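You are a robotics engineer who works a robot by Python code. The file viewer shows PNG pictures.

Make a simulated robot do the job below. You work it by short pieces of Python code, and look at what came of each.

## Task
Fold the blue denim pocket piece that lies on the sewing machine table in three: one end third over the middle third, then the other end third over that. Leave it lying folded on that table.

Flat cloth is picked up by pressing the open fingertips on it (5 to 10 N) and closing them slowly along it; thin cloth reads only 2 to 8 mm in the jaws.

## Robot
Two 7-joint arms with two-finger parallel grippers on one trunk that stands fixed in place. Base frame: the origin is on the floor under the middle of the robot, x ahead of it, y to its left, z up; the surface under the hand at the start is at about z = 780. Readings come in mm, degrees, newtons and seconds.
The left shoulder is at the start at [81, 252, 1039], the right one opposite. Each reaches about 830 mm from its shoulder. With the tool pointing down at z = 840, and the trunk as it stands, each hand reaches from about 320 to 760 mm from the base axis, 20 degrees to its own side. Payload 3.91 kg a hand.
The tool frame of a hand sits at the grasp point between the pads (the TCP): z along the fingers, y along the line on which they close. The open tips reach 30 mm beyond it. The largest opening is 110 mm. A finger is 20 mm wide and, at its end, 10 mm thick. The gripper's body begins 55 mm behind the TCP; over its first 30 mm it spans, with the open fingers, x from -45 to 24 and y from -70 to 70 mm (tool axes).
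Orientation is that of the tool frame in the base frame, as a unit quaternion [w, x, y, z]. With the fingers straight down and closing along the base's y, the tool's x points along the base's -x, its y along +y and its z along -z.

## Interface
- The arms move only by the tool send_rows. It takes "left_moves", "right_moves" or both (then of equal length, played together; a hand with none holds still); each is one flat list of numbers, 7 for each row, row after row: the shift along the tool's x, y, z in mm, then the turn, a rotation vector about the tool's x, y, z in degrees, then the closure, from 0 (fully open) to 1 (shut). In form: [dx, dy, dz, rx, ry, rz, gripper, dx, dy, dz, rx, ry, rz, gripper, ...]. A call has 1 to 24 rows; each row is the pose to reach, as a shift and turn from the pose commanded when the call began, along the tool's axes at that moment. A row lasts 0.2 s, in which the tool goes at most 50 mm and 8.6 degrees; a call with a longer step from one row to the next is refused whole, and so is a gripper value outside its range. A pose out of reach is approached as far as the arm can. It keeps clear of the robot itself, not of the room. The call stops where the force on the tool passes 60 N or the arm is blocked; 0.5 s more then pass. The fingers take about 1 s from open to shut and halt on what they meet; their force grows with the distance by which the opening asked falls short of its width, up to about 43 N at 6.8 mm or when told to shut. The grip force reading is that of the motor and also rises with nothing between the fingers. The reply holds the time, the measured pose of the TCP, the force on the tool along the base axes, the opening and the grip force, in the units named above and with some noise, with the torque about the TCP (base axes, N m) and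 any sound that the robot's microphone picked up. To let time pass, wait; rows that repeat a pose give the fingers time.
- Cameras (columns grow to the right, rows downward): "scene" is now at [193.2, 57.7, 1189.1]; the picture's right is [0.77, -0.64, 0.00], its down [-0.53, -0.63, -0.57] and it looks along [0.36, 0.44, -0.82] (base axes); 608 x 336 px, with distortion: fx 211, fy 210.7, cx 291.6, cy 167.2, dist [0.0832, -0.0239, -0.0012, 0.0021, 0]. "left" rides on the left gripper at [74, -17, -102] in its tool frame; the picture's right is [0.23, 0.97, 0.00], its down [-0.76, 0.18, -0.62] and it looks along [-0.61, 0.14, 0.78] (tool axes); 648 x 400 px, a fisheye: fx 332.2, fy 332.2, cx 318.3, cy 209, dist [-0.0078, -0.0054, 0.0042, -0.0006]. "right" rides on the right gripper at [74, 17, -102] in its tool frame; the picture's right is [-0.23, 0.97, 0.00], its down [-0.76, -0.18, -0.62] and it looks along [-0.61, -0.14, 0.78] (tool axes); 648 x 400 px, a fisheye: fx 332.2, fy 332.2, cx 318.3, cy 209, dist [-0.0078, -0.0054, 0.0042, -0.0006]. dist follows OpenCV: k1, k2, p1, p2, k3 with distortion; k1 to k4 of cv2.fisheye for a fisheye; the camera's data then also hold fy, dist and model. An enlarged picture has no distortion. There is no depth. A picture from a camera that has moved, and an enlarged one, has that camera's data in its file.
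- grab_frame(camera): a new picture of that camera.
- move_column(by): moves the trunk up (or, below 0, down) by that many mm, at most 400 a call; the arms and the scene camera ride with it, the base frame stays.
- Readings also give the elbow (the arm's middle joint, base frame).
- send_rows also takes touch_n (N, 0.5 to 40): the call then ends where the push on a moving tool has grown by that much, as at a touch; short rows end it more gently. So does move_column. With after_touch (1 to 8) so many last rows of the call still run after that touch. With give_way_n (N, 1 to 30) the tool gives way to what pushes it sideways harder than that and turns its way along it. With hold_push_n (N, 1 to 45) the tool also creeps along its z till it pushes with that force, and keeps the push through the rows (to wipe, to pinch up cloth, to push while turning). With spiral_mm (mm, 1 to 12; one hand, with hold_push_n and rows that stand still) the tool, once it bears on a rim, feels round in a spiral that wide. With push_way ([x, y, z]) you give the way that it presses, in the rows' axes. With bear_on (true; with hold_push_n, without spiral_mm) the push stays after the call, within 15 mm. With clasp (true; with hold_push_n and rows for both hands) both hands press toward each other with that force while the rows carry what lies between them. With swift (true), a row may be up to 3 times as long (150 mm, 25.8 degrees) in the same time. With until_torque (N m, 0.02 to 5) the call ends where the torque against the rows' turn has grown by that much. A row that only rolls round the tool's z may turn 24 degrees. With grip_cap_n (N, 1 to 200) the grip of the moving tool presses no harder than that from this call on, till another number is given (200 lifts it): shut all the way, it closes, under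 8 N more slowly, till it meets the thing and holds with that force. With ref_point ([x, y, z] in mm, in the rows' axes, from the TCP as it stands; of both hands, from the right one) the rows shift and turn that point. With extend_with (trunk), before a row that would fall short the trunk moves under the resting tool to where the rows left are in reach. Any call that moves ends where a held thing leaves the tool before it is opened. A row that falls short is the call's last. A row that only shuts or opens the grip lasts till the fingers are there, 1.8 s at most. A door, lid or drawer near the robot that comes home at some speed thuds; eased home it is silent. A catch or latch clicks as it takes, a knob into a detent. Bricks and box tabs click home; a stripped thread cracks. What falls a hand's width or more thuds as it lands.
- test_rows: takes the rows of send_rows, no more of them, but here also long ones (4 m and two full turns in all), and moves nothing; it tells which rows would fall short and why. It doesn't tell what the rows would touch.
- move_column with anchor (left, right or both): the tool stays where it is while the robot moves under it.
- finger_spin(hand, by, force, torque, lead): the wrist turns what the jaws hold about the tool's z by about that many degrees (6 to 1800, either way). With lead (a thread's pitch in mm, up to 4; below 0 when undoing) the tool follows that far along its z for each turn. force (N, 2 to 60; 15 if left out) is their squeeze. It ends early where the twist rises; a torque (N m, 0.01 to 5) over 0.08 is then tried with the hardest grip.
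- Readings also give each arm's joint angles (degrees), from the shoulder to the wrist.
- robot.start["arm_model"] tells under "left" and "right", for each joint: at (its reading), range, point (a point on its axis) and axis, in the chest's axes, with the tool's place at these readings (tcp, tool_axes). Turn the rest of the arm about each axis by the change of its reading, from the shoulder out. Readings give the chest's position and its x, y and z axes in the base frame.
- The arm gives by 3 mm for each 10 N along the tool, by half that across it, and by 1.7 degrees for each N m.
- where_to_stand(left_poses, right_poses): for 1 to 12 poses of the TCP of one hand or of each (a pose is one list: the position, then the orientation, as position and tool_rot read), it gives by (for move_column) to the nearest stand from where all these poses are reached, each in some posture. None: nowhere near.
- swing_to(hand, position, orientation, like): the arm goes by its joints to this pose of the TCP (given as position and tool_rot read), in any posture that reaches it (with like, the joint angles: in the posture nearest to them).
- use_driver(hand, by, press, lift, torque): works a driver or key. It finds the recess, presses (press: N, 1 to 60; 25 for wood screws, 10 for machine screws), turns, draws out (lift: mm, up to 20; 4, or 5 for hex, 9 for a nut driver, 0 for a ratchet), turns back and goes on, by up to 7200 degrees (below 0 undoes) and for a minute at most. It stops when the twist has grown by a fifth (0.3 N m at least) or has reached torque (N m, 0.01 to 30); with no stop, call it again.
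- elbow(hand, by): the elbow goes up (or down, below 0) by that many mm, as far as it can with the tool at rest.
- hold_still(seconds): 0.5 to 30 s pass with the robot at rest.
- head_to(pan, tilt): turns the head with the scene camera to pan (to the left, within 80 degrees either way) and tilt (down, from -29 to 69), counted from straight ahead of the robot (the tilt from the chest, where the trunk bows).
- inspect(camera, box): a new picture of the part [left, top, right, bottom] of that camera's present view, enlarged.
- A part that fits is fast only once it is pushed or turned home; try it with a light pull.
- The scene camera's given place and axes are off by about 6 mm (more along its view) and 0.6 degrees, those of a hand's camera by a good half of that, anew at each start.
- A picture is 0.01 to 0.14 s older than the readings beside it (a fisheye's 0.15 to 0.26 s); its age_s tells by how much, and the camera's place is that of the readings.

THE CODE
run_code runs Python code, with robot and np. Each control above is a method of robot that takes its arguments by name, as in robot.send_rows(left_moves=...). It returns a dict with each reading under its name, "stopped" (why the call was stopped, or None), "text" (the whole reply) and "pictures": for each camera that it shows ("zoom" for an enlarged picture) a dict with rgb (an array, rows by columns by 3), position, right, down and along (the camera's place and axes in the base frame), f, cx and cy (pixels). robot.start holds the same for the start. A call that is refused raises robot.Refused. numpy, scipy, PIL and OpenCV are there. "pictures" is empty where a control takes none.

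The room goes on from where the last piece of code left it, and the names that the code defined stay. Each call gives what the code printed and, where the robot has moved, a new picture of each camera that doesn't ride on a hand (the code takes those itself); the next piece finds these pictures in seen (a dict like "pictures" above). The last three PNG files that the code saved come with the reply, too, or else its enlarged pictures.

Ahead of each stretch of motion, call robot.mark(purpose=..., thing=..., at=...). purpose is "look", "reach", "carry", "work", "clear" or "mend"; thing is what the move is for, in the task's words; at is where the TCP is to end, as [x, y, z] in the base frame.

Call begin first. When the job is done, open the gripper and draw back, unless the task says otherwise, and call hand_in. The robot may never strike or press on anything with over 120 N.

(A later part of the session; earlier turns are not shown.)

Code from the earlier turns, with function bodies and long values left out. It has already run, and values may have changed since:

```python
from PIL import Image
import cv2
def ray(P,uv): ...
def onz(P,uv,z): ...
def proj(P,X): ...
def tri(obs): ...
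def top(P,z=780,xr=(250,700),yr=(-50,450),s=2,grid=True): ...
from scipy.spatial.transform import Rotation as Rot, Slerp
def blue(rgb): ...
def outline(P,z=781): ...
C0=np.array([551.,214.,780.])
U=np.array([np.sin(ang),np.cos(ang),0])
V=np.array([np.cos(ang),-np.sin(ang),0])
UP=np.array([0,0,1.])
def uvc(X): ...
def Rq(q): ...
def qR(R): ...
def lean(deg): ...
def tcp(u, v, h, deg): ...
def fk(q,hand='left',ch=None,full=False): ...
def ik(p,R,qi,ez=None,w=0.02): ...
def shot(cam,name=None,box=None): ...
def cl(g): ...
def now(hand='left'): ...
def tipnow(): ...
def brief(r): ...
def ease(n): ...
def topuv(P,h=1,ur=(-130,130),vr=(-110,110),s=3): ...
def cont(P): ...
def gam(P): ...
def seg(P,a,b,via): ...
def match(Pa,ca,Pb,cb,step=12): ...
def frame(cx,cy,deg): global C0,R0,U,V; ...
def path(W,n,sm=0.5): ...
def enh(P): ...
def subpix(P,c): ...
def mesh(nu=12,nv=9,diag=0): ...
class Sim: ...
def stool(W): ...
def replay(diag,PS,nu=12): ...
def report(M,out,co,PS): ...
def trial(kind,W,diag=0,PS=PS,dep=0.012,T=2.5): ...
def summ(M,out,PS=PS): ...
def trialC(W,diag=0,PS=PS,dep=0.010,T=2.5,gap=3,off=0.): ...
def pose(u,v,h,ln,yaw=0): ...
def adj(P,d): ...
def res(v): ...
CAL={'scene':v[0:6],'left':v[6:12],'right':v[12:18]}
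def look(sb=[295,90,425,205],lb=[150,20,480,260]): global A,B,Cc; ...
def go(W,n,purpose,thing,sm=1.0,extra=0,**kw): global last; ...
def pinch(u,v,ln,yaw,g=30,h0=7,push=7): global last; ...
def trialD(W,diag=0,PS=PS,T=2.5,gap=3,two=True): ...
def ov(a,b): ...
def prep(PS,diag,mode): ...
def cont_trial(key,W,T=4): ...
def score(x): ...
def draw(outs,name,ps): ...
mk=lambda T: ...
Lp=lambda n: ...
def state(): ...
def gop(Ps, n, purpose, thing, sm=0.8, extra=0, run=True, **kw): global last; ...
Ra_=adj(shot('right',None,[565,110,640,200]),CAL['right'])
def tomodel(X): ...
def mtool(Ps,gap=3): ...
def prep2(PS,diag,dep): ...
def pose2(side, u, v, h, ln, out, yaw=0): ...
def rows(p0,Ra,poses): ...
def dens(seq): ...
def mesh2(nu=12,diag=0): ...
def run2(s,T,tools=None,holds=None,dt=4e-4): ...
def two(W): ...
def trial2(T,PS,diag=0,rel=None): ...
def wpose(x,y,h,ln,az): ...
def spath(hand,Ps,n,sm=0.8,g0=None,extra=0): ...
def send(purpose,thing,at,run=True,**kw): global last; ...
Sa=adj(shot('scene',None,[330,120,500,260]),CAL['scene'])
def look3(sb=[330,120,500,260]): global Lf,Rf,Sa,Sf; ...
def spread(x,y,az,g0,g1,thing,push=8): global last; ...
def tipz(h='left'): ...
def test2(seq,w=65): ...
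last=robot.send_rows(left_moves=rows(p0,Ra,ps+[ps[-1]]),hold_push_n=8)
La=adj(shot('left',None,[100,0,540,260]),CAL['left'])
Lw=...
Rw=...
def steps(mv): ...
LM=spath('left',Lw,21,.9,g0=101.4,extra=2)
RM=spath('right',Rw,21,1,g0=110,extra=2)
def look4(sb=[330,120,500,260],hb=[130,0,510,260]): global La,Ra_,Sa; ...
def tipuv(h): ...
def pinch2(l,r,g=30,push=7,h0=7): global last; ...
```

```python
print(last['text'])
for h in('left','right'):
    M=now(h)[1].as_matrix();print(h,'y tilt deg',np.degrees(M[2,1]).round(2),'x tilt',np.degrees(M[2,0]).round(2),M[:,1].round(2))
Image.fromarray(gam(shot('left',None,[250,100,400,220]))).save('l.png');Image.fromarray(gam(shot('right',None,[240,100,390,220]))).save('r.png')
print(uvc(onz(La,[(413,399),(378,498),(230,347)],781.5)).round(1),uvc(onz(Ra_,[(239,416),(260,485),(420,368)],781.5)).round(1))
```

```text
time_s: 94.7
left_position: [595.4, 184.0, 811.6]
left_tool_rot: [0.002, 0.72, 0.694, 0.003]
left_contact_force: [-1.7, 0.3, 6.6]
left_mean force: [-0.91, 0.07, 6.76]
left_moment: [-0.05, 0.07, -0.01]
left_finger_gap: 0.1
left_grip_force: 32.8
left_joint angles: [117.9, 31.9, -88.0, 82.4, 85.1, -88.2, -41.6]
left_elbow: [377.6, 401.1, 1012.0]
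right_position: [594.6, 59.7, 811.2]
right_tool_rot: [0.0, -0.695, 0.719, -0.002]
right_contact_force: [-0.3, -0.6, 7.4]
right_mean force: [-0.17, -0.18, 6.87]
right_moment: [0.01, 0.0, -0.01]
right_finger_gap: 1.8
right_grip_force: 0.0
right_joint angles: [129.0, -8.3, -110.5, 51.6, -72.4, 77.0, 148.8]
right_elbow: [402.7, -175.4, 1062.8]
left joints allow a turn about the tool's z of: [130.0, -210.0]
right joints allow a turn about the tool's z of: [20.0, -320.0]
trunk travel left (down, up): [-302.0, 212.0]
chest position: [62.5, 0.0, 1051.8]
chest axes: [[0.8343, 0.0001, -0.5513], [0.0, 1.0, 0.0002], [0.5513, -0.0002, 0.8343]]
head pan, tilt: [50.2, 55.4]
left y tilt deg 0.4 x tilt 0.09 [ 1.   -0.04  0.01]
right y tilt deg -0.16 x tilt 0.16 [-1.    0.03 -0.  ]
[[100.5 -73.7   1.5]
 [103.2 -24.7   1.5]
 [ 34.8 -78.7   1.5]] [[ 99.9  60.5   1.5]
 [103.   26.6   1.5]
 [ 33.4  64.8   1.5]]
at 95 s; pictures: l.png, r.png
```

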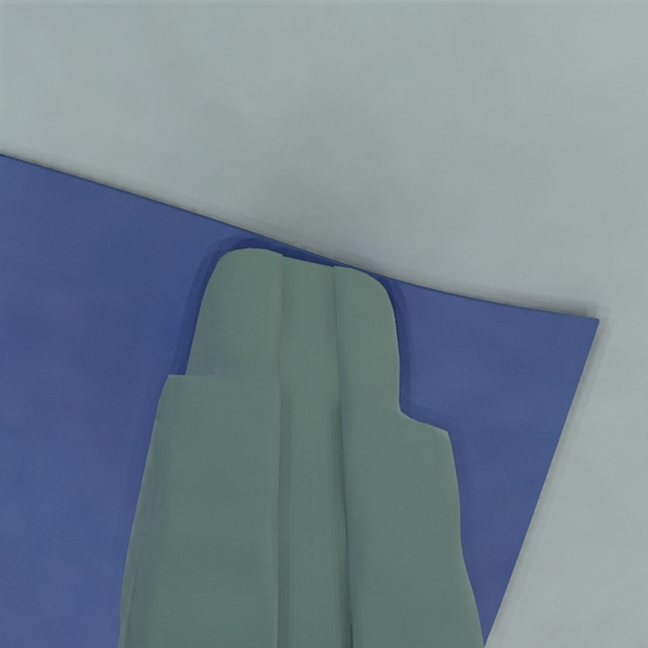

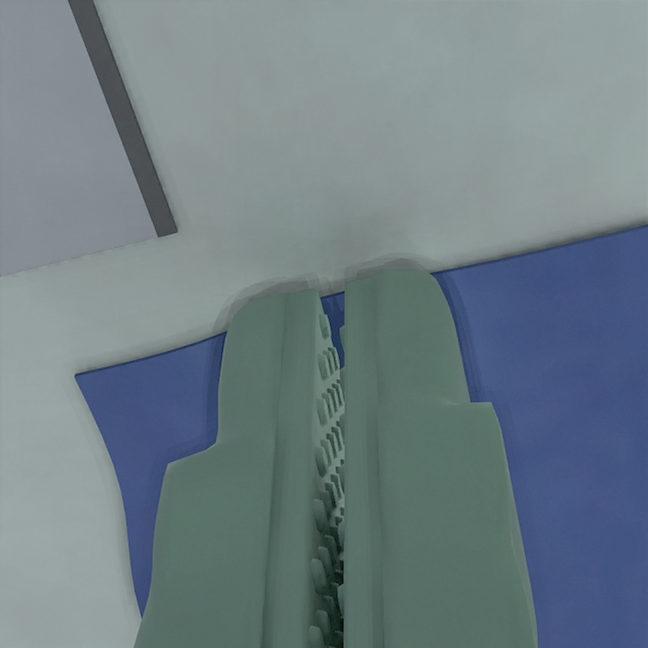

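```python
Lw=[(*pose2(-1,68,-66,8,0,0,-1),8),(*pose2(-1,73.5,-69.5,10,0,0,-4),44)];Rw=[(*pose2(1,71,59,8,0,0,1),8),(*pose2(1,75,59.8,10,0,0,4),44)]
send('mend','grip the two far corners of the denim pocket piece anew',Lw[-1][0],left_moves=spath('left',Lw,5,.7,g0=0,extra=2),right_moves=spath('right',Rw,5,.7,g0=0,extra=2))
La=shot('left',None,[220,80,430,240]);Ra_=shot('right',None,[210,80,420,240]);Image.fromarray(gam(La)).save('l.png');Image.fromarray(gam(Ra_)).save('r.png')
Sa=adj(shot('scene',None,[365,125,455,195]),CAL['scene']);Image.fromarray(gam(Sa)).save('a.png')
def tilts():
    for h in('left','right'):
        M=now(h)[1].as_matrix();print(h,tipuv(h),'y tilt',np.degrees(M[2,1]).round(2),'x tilt',np.degrees(M[2,0]).round(2),'F',last[h+'_contact_force'],'M',last[h+'_moment'],last[h+'_finger_gap'])
tilts()
```

```text
None 96.3
left tip [602.7 188.3 786. ] F [0.2, 0.2, -0.2] gap 44.4 0.1 [118.1, 31.6, -87.6, 80.4, 85.7, -88.9, -47.1]
right tip [599.1  57.4 786.5] F [-0.7, 0.2, -0.1] gap 44.2 0.0 [129.0, -8.1, -109.7, 50.5, -72.2, 77.9, 143.7]
left [ 74.3 -69.9   6. ] y tilt -0.16 x tilt -0.01 F [0.2, 0.2, -0.2] M [-0.05, 0.01, -0.01] 44.4
right [75.2 61.   6.5] y tilt 0.08 x tilt -0.24 F [-0.7, 0.2, -0.1] M [0.01, -0.03, 0.0] 44.2
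at 96 s; pictures: scene, l.png, r.png, a.png
```

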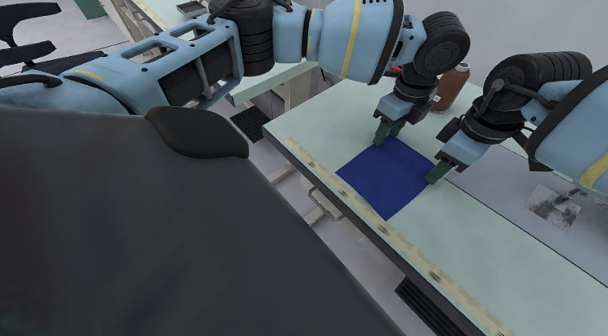

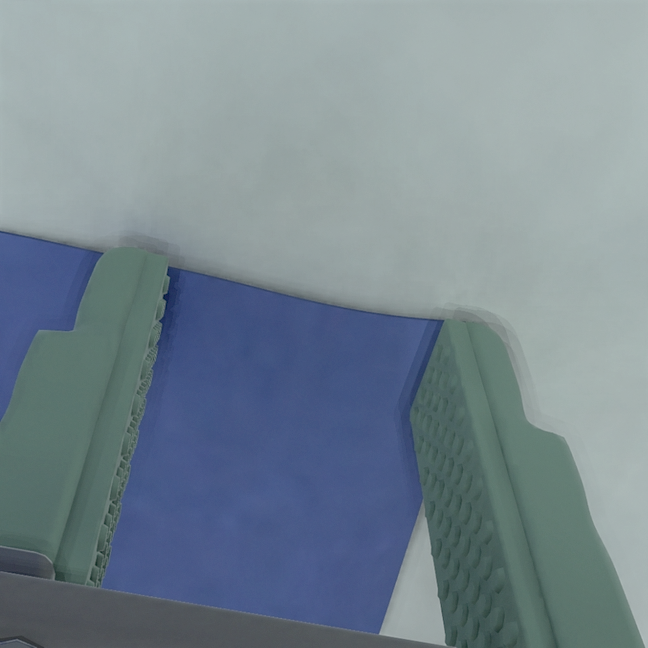

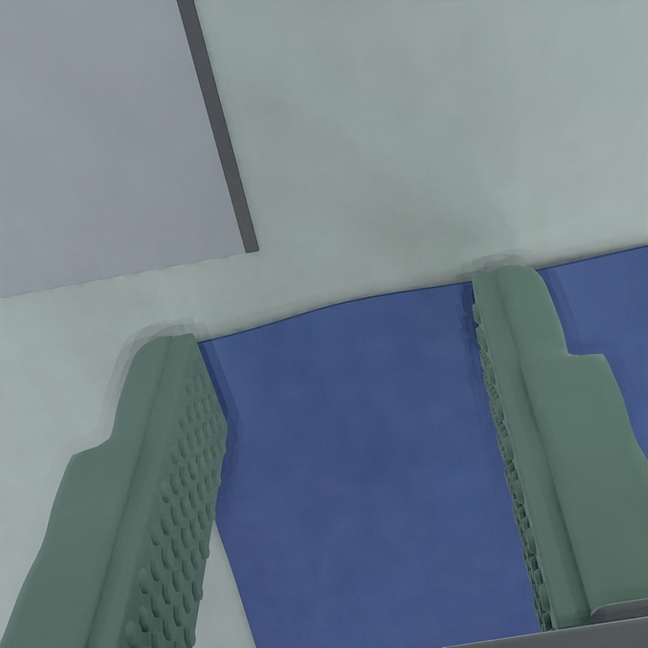

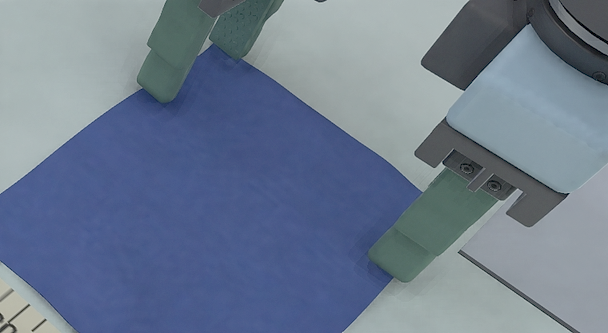

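```python
for h,P,cl_,tp in(('left',La,[(442,320),(310,302),(170,267),(421,497),(380,634)],[(444,319),(167,258)]),('right',Ra_,[(199,342),(340,303),(470,282),(217,523),(256,646)],[(194,334),(472,273)])):
    print(h,'tip',tipuv(h),'cloth',uvc(onz(P,cl_,781.5))[:,:2].round(1).tolist(),' tips',uvc(onz(P,tp,780+tipuv(h)[2]))[:,:2].round(1).tolist())
```

```text
left tip [ 74.3 -69.9   6. ] cloth [[96.2, -74.7], [74.6, -74.4], [52.0, -76.8], [101.8, -37.8], [102.4, 0.5]]  tips [[95.3, -77.3], [51.8, -80.4]]
right tip [75.2 61.   6.5] cloth [[97.4, 61.7], [73.1, 65.1], [52.1, 65.5], [104.0, 22.0], [104.0, -14.1]]  tips [[96.6, 66.0], [52.1, 69.6]]
at 96 s; pictures: none, as the robot has not moved
```

```python
robot.mark(purpose='reach',thing='the two far corners of the denim pocket piece',at=[float(x) for x in pose2(-1,74.5,-69.9,1,0,0)[0]])
g=cl(44);mv=[]
for dz in(2,4,6,8,10): mv+=[0,0,dz,0,0,0,g]
last=robot.send_rows(left_moves=mv,right_moves=mv,touch_n=3);print(last['stopped']);tilts()
mv=[0,0,0,0,0,0,g]*4
last=robot.send_rows(left_moves=mv,right_moves=mv,hold_push_n=9);tilts()
La=shot('left',None,[220,80,430,240]);Ra_=shot('right',None,[210,80,420,240]);Image.fromarray(gam(La)).save('l.png');Image.fromarray(gam(Ra_)).save('r.png')
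```

```text
stopped in row 4 (left hand): the force on the tool changed by as much as was asked; the commanded pose now lies on the row's line, as far along as the tool got
left [ 73.6 -70.9   2. ] y tilt -0.16 x tilt -0.01 F [-0.7, -0.5, 0.1] M [0.01, 0.04, 0.01] 44.4
right [74.7 60.7  2.2] y tilt 0.08 x tilt -0.24 F [0.7, 0.0, 0.4] M [-0.03, 0.0, 0.04] 44.2
left [ 73.6 -70.7   1.7] y tilt -0.15 x tilt -0.17 F [0.6, 0.8, 9.0] M [0.03, 0.04, 0.0] 44.4
right [74.8 60.8  1.9] y tilt -0.01 x tilt -0.32 F [0.3, -0.3, 9.9] M [-0.02, 0.08, 0.03] 44.2
at 99 s; pictures: scene, l.png, r.png
```

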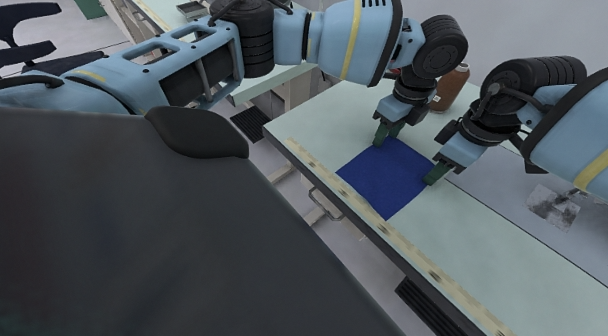

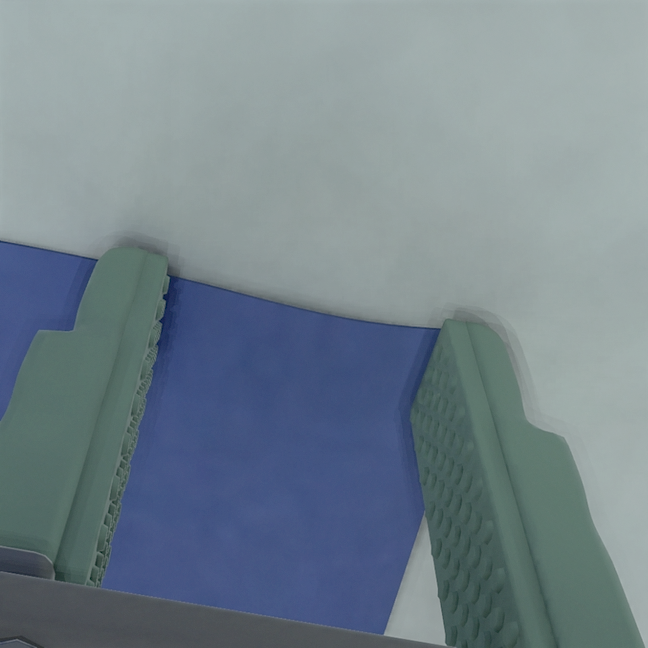

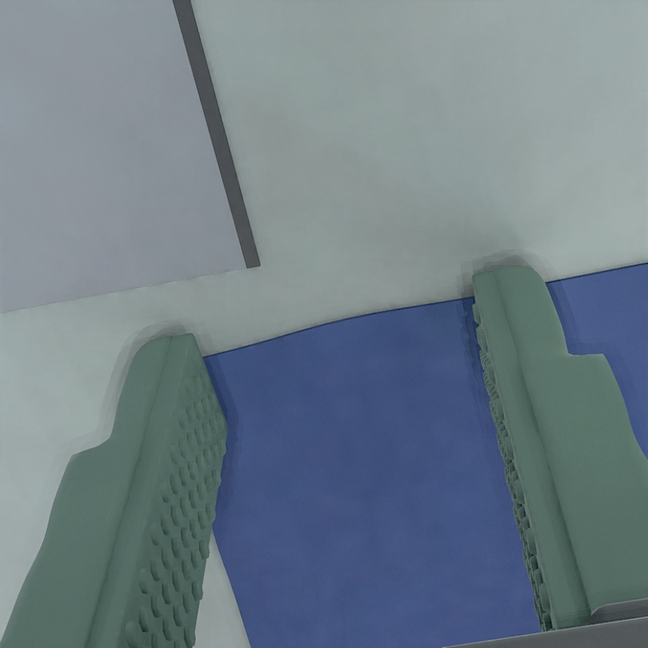

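```python
mv=[]
for c in list(np.linspace(cl(44),1,16)[1:]): mv+=[0,0,0,0,0,0,float(c)]
last=robot.send_rows(left_moves=mv,right_moves=mv,hold_push_n=9);tilts();print(last['left_grip_force'],last['right_grip_force'],last['time_s']);look4()
```

```text
left [ 75.5 -69.5   1.5] y tilt 0.25 x tilt -0.07 F [-1.0, 0.8, 10.4] M [-0.03, 0.07, -0.01] 1.8
right [74.6 59.5  0.9] y tilt -0.01 x tilt -0.32 F [0.8, -0.7, 9.1] M [-0.02, 0.06, -0.01] 1.9
43.2 42.5 105.3
at 105 s; pictures: scene, a.png, l.png, r.png
```

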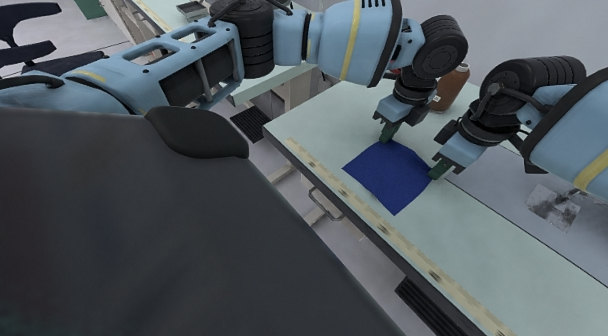

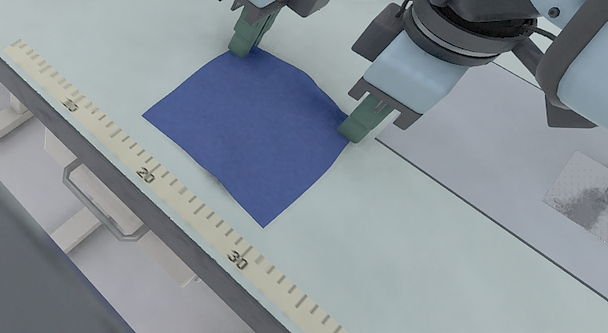

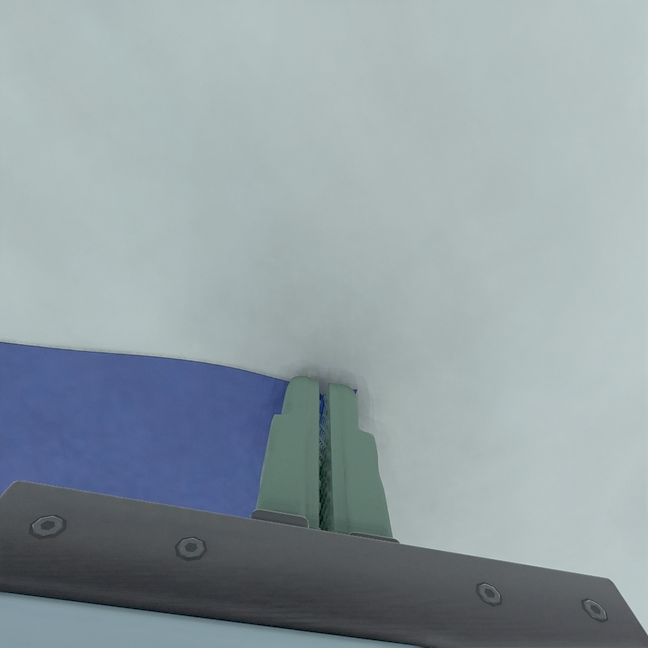

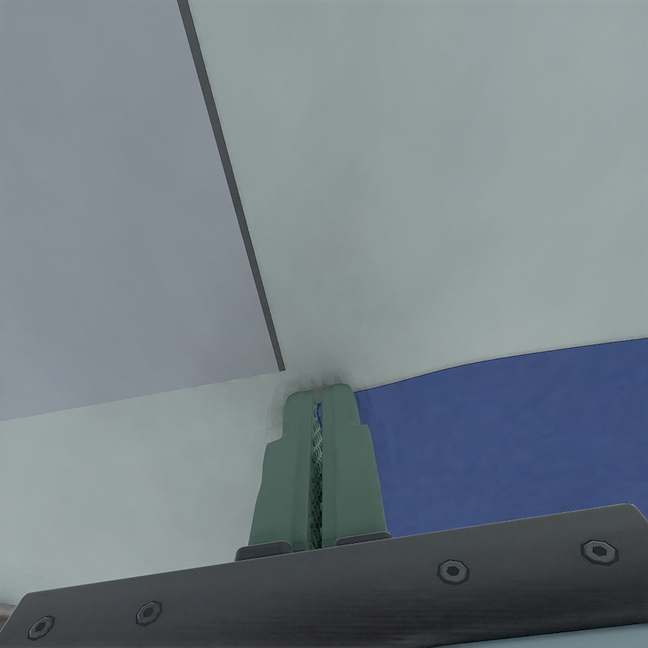

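```python
Sa=adj(shot('scene',None,[360,125,460,220]),CAL['scene']);Image.fromarray(enh(Sa)).save('a.png');Image.fromarray(topuv(Sa)).save('t.png')
Image.fromarray(gam(shot('left',None,[270,110,370,210]))).save('l.png')
X,c=outline(Sa);q=uvc(X)
for v in(-60,-30,0,30,55): print(v,q[(q[:,0]<-50)&(abs(q[:,1]-v)<3)][:,0].mean().round(1))
for u in(-60,-30,0,30,50):
    mm_=abs(q[:,0]-u)<3;print(u,q[mm_&(q[:,1]<-50)][:,1].mean().round(1),q[mm_&(q[:,1]>50)][:,1].mean().round(1))
```

```text
-60 -66.6
-30 -64.3
0 -64.3
30 -64.6
55 -67.7
-60 -71.8 72.2
-30 -72.9 73.1
0 -74.7 73.5
30 -76.1 72.4
50 -75.5 69.8
at 105 s; pictures: a.png, t.png, l.png
```

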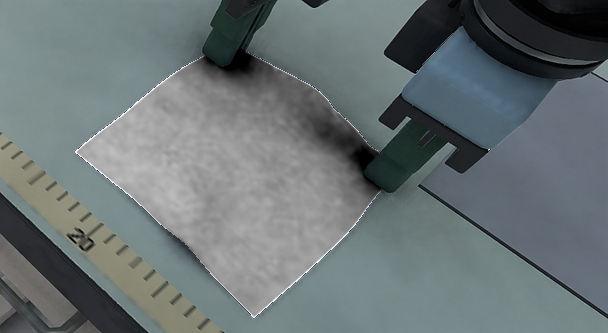

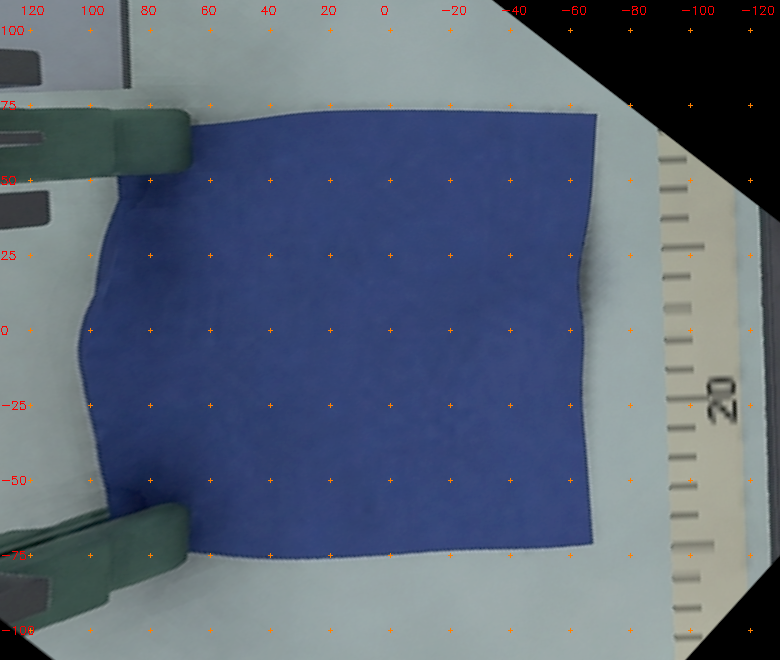

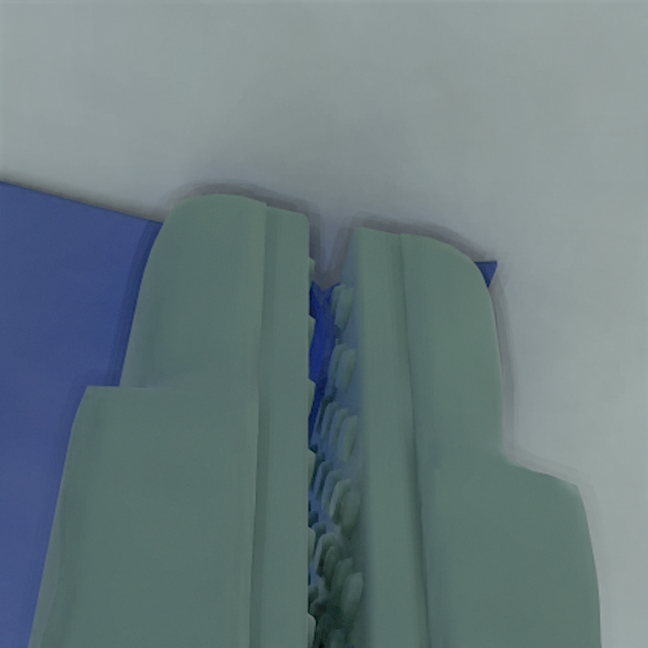

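```python
TH1='fold the far end third of the denim pocket piece over the middle third'
def both(seq,n,purpose,thing,g0=0,sm=.8,extra=1,**kw):
    # seq rows: u,h,lean,out,vl,vr,gap
    Lw=[(*pose2(-1,u,vl,h,ln,o),g) for u,h,ln,o,vl,vr,g in seq];Rw=[(*pose2(1,u,vr,h,ln,o),g) for u,h,ln,o,vl,vr,g in seq]
    LM=spath('left',Lw,n,sm,g0=g0,extra=extra);RM=spath('right',Rw,n,sm,g0=g0,extra=extra);print(steps(LM),steps(RM))
    ok=send(purpose,thing,Lw[-1][0],left_moves=LM,right_moves=RM,**kw);print(tipuv('left'),tipuv('right'));return ok
both([(70,20,-8,0,-70,61.5,0),(54,40,-22,0,-70,63.5,0),(34,44,-36,0,-70,64,0)],13,'work',TH1);look4(hb=[60,0,580,300])
```

```text
(np.float64(8.6), np.float64(4.0)) (np.float64(8.7), np.float64(4.1))
None 109.0
left tip [562.3 192.1 819.3] F [0.0, -0.7, 0.5] gap 1.9 43.2 [115.7, 48.8, -88.7, 122.9, 48.7, -78.9, -14.1]
right tip [558.8  55.9 819.7] F [-0.6, -0.4, 0.3] gap 1.9 43.1 [103.5, 2.7, -76.2, 96.8, -145.9, 102.3, 172.5]
[ 33.8 -72.3  39.3] [35.  64.  39.7]
at 109 s; pictures: scene, a.png, l.png, r.png
```

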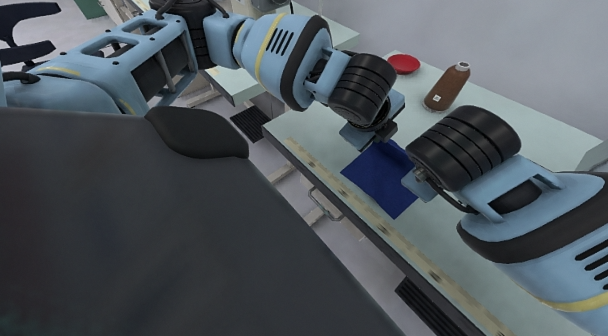

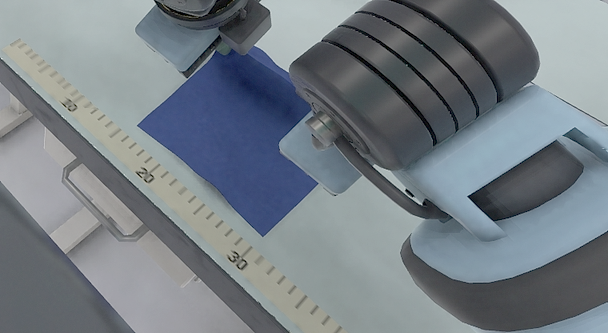

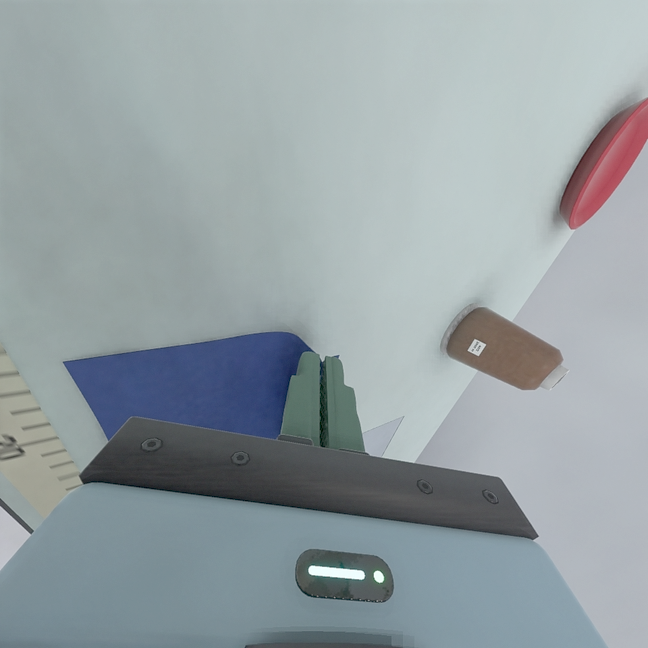

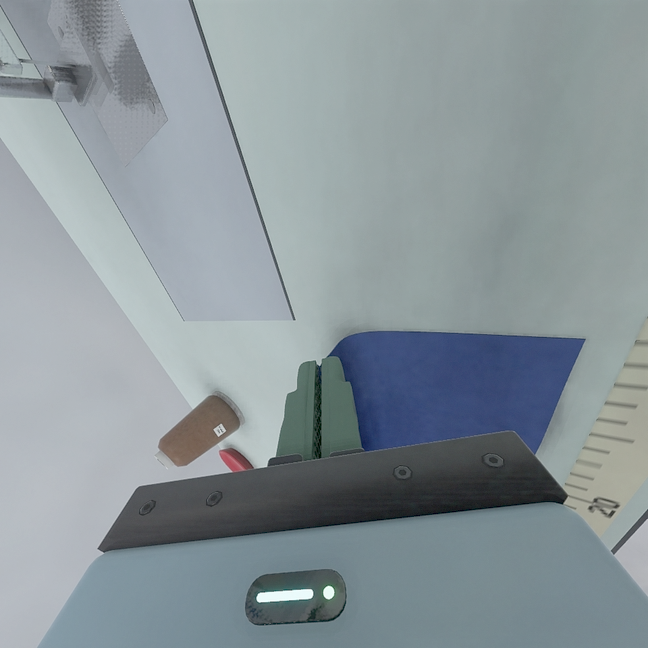

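```python
def onv(P,uv,v):
    d=ray(P,uv);t=(v-(P['position']-C0)@V)/(d@V);return P['position']+d*t[:,None]
def sideview(P,v,ur=(-110,110),hr=(-15,75),s=4):
    us=np.arange(ur[0],ur[1],1/s);hs=np.arange(hr[1],hr[0],-1/s);UU,HH=np.meshgrid(us,hs)
    X=C0+UU.ravel()[:,None]*U+v*V+HH.ravel()[:,None]*UP;uv=proj(P,X).astype(np.float32)
    im=cv2.remap(P['rgb'],uv[:,0].reshape(UU.shape),uv[:,1].reshape(UU.shape),cv2.INTER_LINEAR);im=(255*(im/255.)**0.6).astype(np.uint8)
    for u in range(-100,101,20):
        c=int((u-ur[0])*s);cv2.putText(im,str(u),(c-10,14),0,.4,(255,0,0))
        for h in range(0,70,10): cv2.drawMarker(im,(c,int((hr[1]-h)*s)),(255,128,0),cv2.MARKER_CROSS,5)
    return im
Lb=shot('left',None,[40,40,440,240]);Rb=shot('right',None,[220,40,620,240])
Image.fromarray(np.vstack([sideview(Lb,-74),sideview(Rb,68)])).save('t.png')
Sa=adj(shot('scene',None,[360,125,460,220]),CAL['scene']);Image.fromarray(enh(Sa)).save('a.png');Image.fromarray(topuv(Sa)).save('b.png')
```

```text
at 109 s; pictures: t.png, a.png, b.png
```

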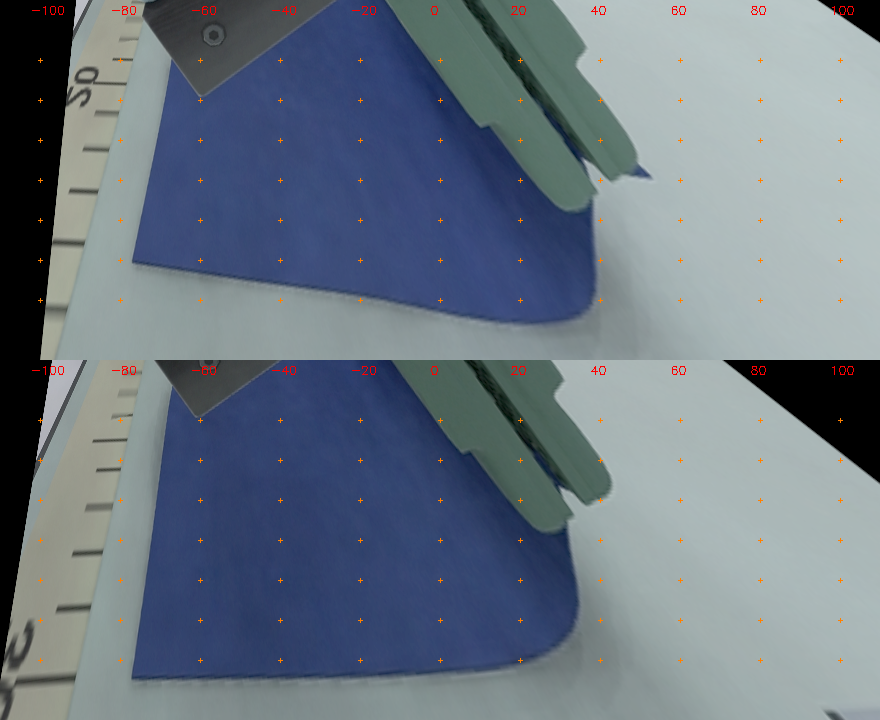

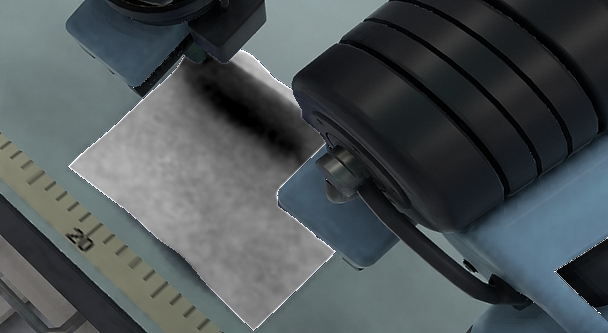

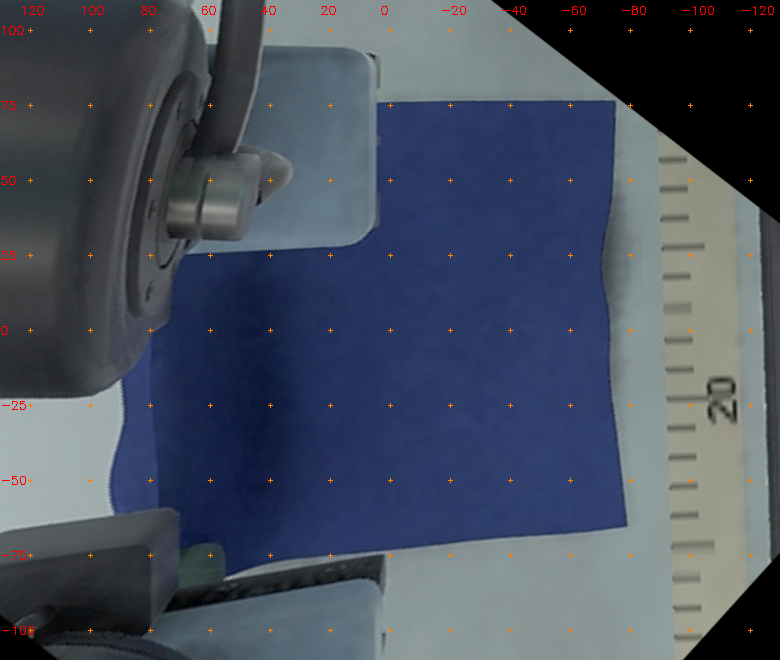

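```python
both([(34,25,-37,4,-69,65,0),(36,11,-36,6,-68.5,66,0)],8,'work',TH1,sm=1)
def views():
    global Lb,Rb,Sa
    Lb=shot('left',None,[40,40,440,240]);Rb=shot('right',None,[220,40,620,240])
    Image.fromarray(np.vstack([sideview(Lb,tipuv('left')[1]-4),sideview(Rb,tipuv('right')[1]+4)])).save('t.png')
    Sa=adj(shot('scene',None,[360,125,460,220]),CAL['scene']);Image.fromarray(gam(Sa)).save('a.png');Image.fromarray(topuv(Sa)).save('b.png')
views()
```

```text
(np.float64(5.3), np.float64(1.4)) (np.float64(5.4), np.float64(1.3))
None 111.0
left tip [563.1 187.8 791.1] F [0.1, -1.3, -0.1] gap 1.9 42.8 [112.1, 51.4, -90.1, 121.7, 46.5, -68.7, -15.8]
right tip [559.1  54.2 790.8] F [0.3, 1.6, -0.7] gap 1.9 42.7 [99.4, 7.2, -76.9, 100.1, -148.3, 94.6, 172.1]
[ 34.7 -68.1  11.1] [35.4 65.6 10.8]
at 111 s; pictures: scene, t.png, a.png, b.png
```

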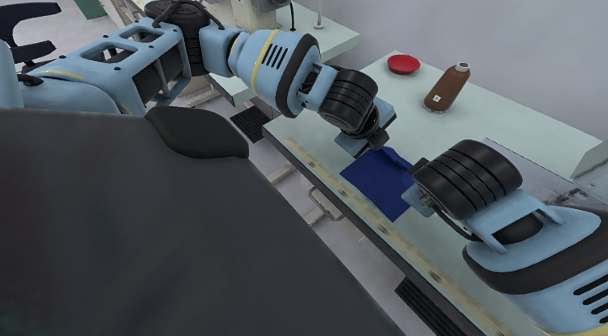

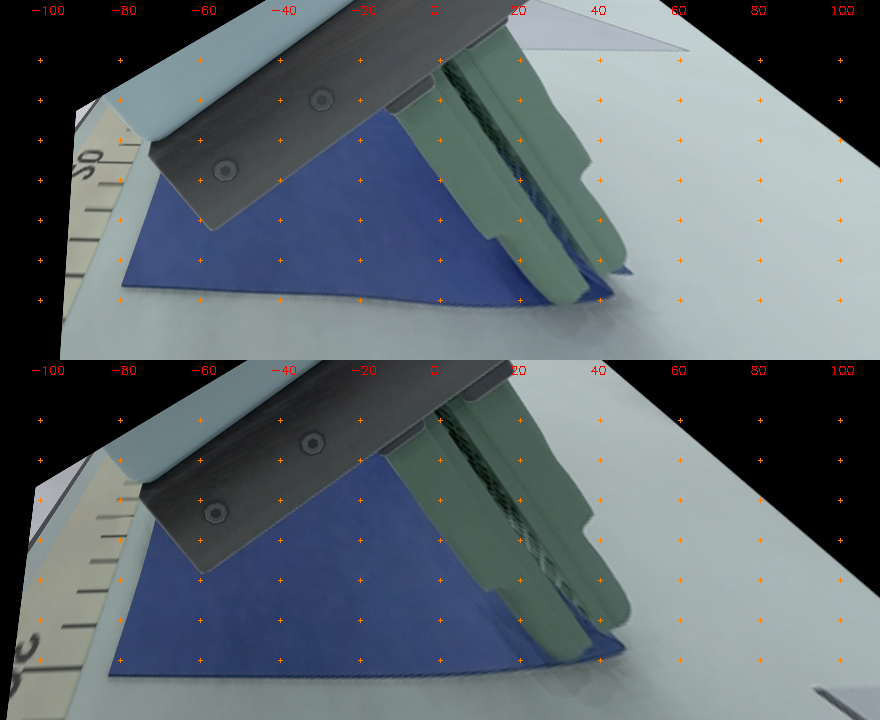

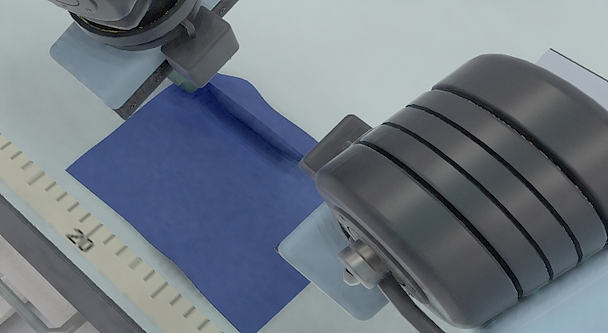

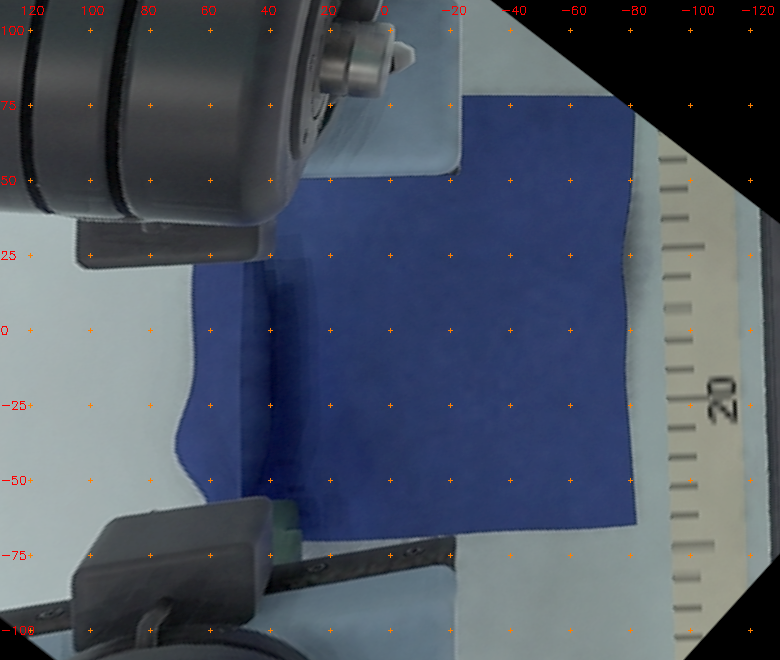

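```python
both([(35,15,-36,6,-68.5,66,12),(33,21,-35,6,-68.5,66,26),(24,40,-28,6,-69,67,32),(24,56,-12,5,-70,69,34)],11,'clear','let go of the far end of the denim pocket piece',g0=2,sm=.9)
views()
```

```text
(np.float64(8.2), np.float64(4.1)) (np.float64(8.3), np.float64(4.1))
None 113.6
left tip [553.9 189.7 835.2] F [-0.4, -0.7, -0.3] gap 33.1 0.0 [121.5, 45.1, -86.0, 106.8, 81.7, -82.3, -30.7]
right tip [547.5  49.7 835.3] F [0.2, 0.0, 0.1] gap 33.8 0.1 [104.0, 2.2, -63.3, 86.3, -123.7, 105.0, 162.6]
[ 25.5 -69.6  55.2] [23.9 70.5 55.3]
at 114 s; pictures: scene, t.png, a.png, b.png
```

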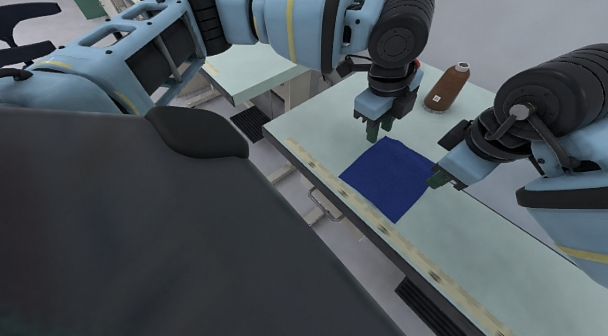

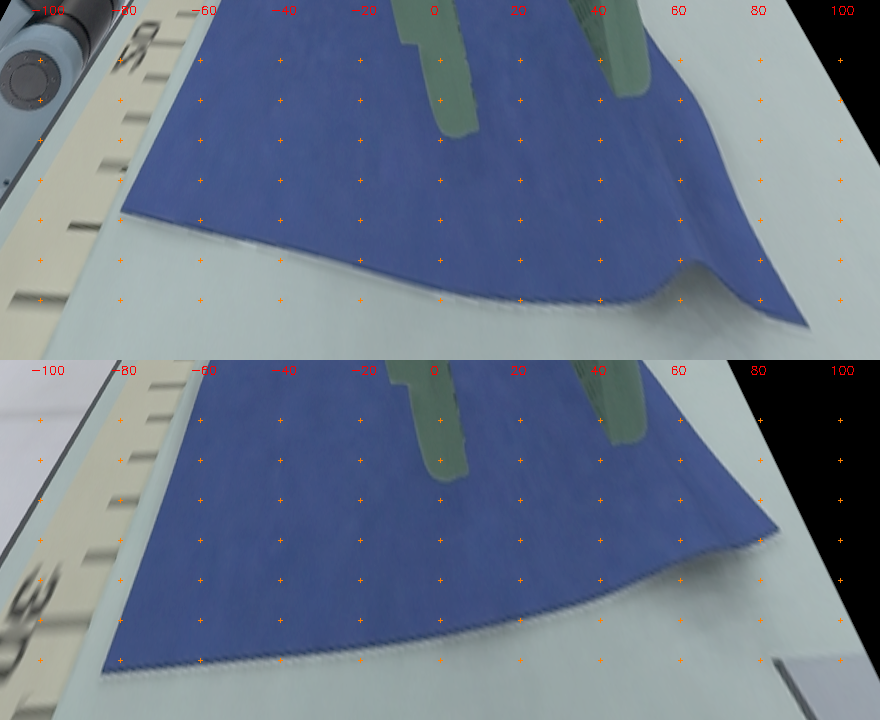

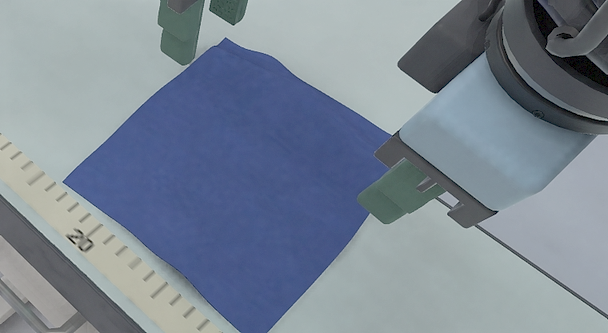

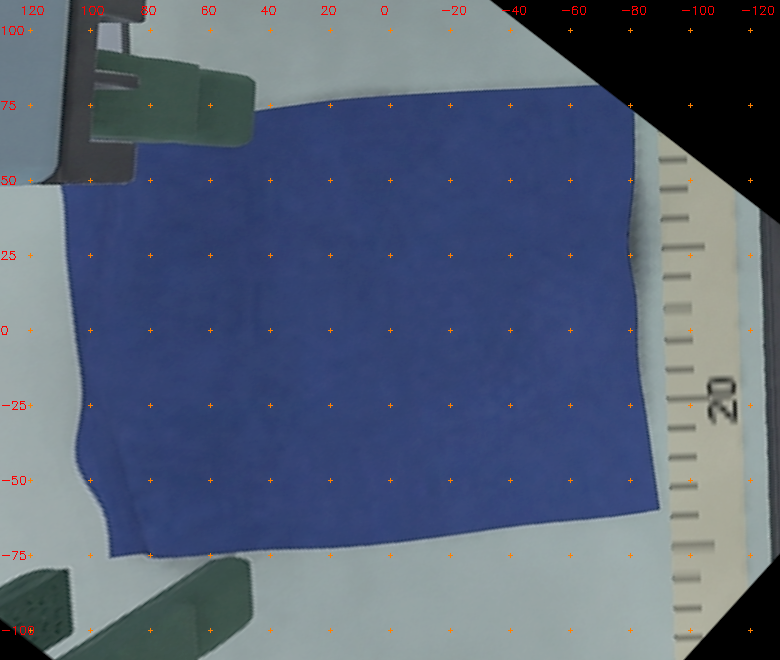

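```python
frame(538,118,87)
Lw=[(*pose2(-1,-35,-67,42,-5,2),36),(*pose2(-1,-70,-66,20,0,0),37),(*pose2(-1,-74.2,-66,11,0,0),37)]
Rw=[(*pose2(1,-35,68,42,-5,2),36),(*pose2(1,-73,66,20,0,0),37),(*pose2(1,-77.6,65.5,11,0,0),37)]
send('mend','take the denim pocket piece by its two near corners',Lw[-1][0],left_moves=spath('left',Lw,9,1,g0=34,extra=2),right_moves=spath('right',Rw,9,1,g0=34,extra=2))
La=shot('left',None,[210,80,420,240]);Ra_=shot('right',None,[220,80,430,240]);Image.fromarray(gam(La)).save('l.png');Image.fromarray(gam(Ra_)).save('r.png')
Sa=adj(shot('scene',None,[320,125,460,235]),CAL['scene']);Image.fromarray(topuv(Sa)).save('a.png');tilts()
```

```text
None 115.9
left tip [459.4 178.7 789.3] F [-0.4, 0.4, -0.4] gap 37.3 0.1 [117.9, 44.3, -89.0, 116.8, 85.0, -89.1, -14.5]
right tip [463.1  50.2 791.6] F [-0.6, -0.3, -1.0] gap 36.9 0.0 [104.4, 3.5, -73.1, 92.0, -109.3, 105.4, 169.9]
left [-75.3 -64.7   9.3] y tilt 0.16 x tilt -0.17 F [-0.4, 0.4, -0.4] M [-0.02, 0.0, -0.01] 37.3
right [-78.3  63.7  11.6] y tilt -0.08 x tilt -0.08 F [-0.6, -0.3, -1.0] M [0.01, 0.01, -0.04] 36.9
at 116 s; pictures: scene, l.png, r.png, a.png
```

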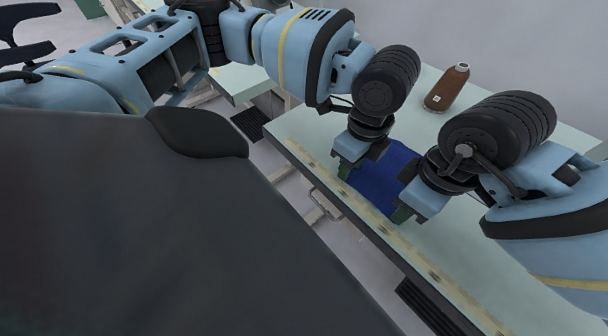

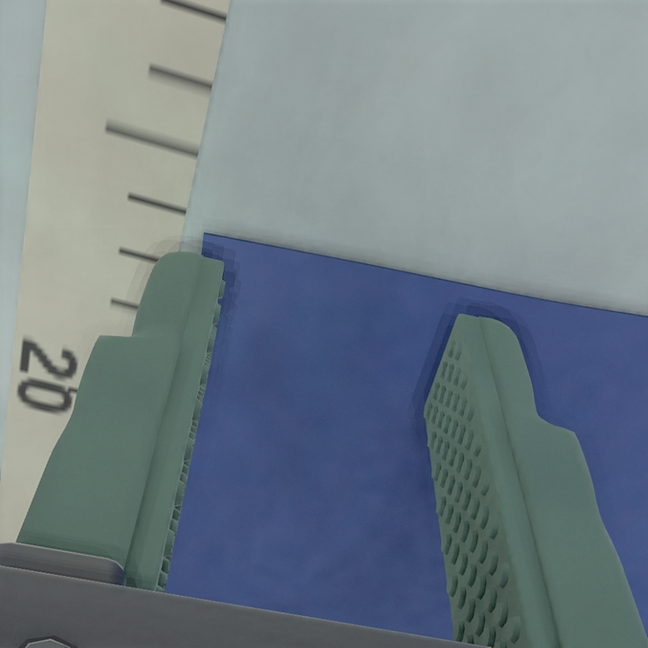

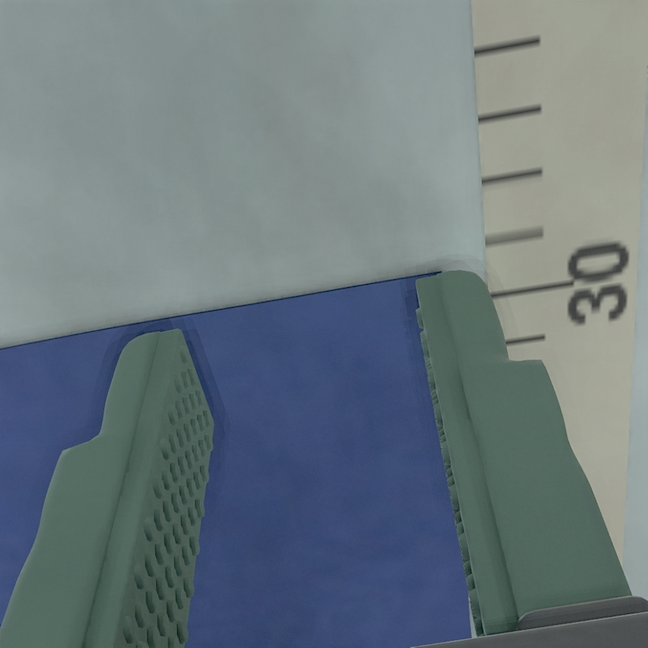

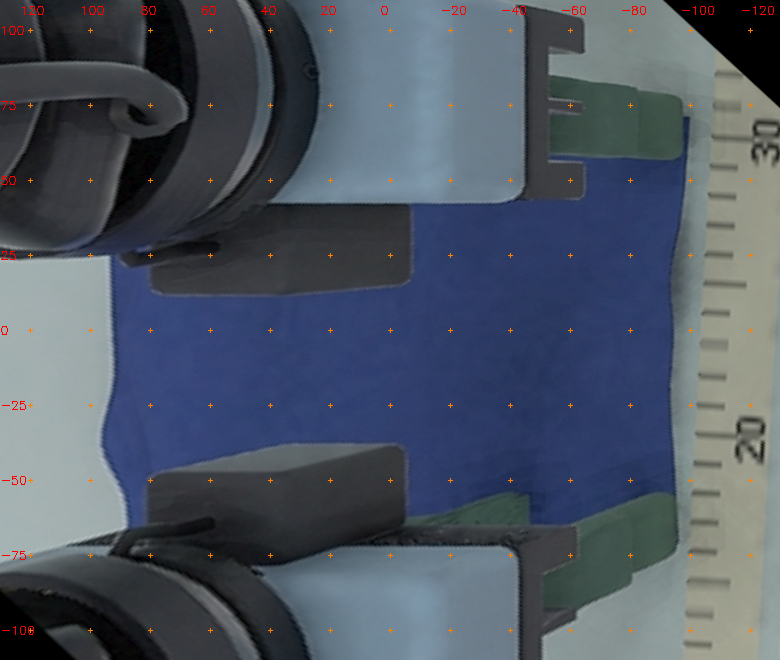

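```python
for h,P,cl_,tp in(('left',La,[(204,233),(330,255),(470,284),(640,315)],[(223,261),(460,314)]),('right',Ra_,[(440,271),(300,293),(170,317),(5,347),(470,625)],[(417,280),(181,329)])):
    print(h,'tip',tipuv(h),'cloth',uvc(onz(P,cl_,781.5))[:,:2].round(1).tolist(),' tips',uvc(onz(P,tp,780+tipuv(h)[2]))[:,:2].round(1).tolist())
print(uvc(onz(Sa,proj(Sa,[C0-99.5*U+71*V+UP]),781)))
```

```text
left tip [-75.3 -64.7   9.3] cloth [[-98.4, -73.6], [-78.2, -74.5], [-54.8, -74.7], [-25.3, -75.7]]  tips [[-94.6, -73.5], [-56.8, -73.0]]
right tip [-78.3  63.7  11.6] cloth [[-101.8, 65.7], [-78.3, 67.1], [-55.5, 67.8], [-25.5, 68.7], [-96.4, -21.1]]  tips [[-97.7, 70.2], [-59.4, 70.3]]
[[-99.493699    71.00841864   1.        ]]
at 116 s; pictures: none, as the robot has not moved
```

```python
def pinch2(l,r,g,push=9,h0=7):
    global last
    hs=np.arange(h0,-7,-2.)
    last=robot.send_rows(left_moves=rows(*now(),[(*pose2(-1,l[0],l[1],h,0,0,l[2]),cl(g)) for h in hs]),right_moves=rows(*now('right'),[(*pose2(1,r[0],r[1],h,0,0,r[2]),cl(g)) for h in hs]),touch_n=3)
    print(last['stopped']);tilts()
    if not last['stopped']: return
    mv=[]
    for c in [cl(g)]*4+list(np.linspace(cl(g),1,14)[1:]): mv+=[0,0,0,0,0,0,float(c)]
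    last=robot.send_rows(left_moves=mv,right_moves=mv,hold_push_n=push);tilts();print(last['left_grip_force'],last['right_grip_force'])
robot.mark(purpose='reach',thing='the two near corners of the denim pocket piece',at=[float(x) for x in pose2(-1,-75,-68,1,0,0)[0]])
pinch2((-74.8,-68,0),(-78.2,63.5,0),37)
La=shot('left',None,[210,80,420,240]);Ra_=shot('right',None,[220,80,430,240]);Image.fromarray(gam(La)).save('l.png');Image.fromarray(gam(Ra_)).save('r.png')
Sa=adj(shot('scene',None,[320,125,460,235]),CAL['scene']);Image.fromarray(topuv(Sa)).save('a.png')
```

```text
stopped in row 6 (right hand): the force on the tool changed by as much as was asked; the commanded pose now lies on the row's line, as far along as the tool got
left [-74.  -69.1   1.6] y tilt 0.16 x tilt -0.17 F [-0.1, -0.3, -0.2] M [-0.02, 0.01, -0.05] 37.3
right [-78.2  63.4   1.7] y tilt -0.08 x tilt -0.08 F [-0.1, 0.2, 0.7] M [-0.01, -0.01, 0.0] 36.9
left [-75.4 -67.9   0.6] y tilt 0.08 x tilt -0.08 F [0.8, -2.2, 8.7] M [-0.07, 0.02, -0.03] 1.3
right [-78.2  63.3   1.5] y tilt -0.09 x tilt -0.24 F [0.7, 1.8, 8.1] M [0.08, -0.01, 0.03] 0.0
42.4 33.3
at 122 s; pictures: scene, l.png, r.png, a.png
```

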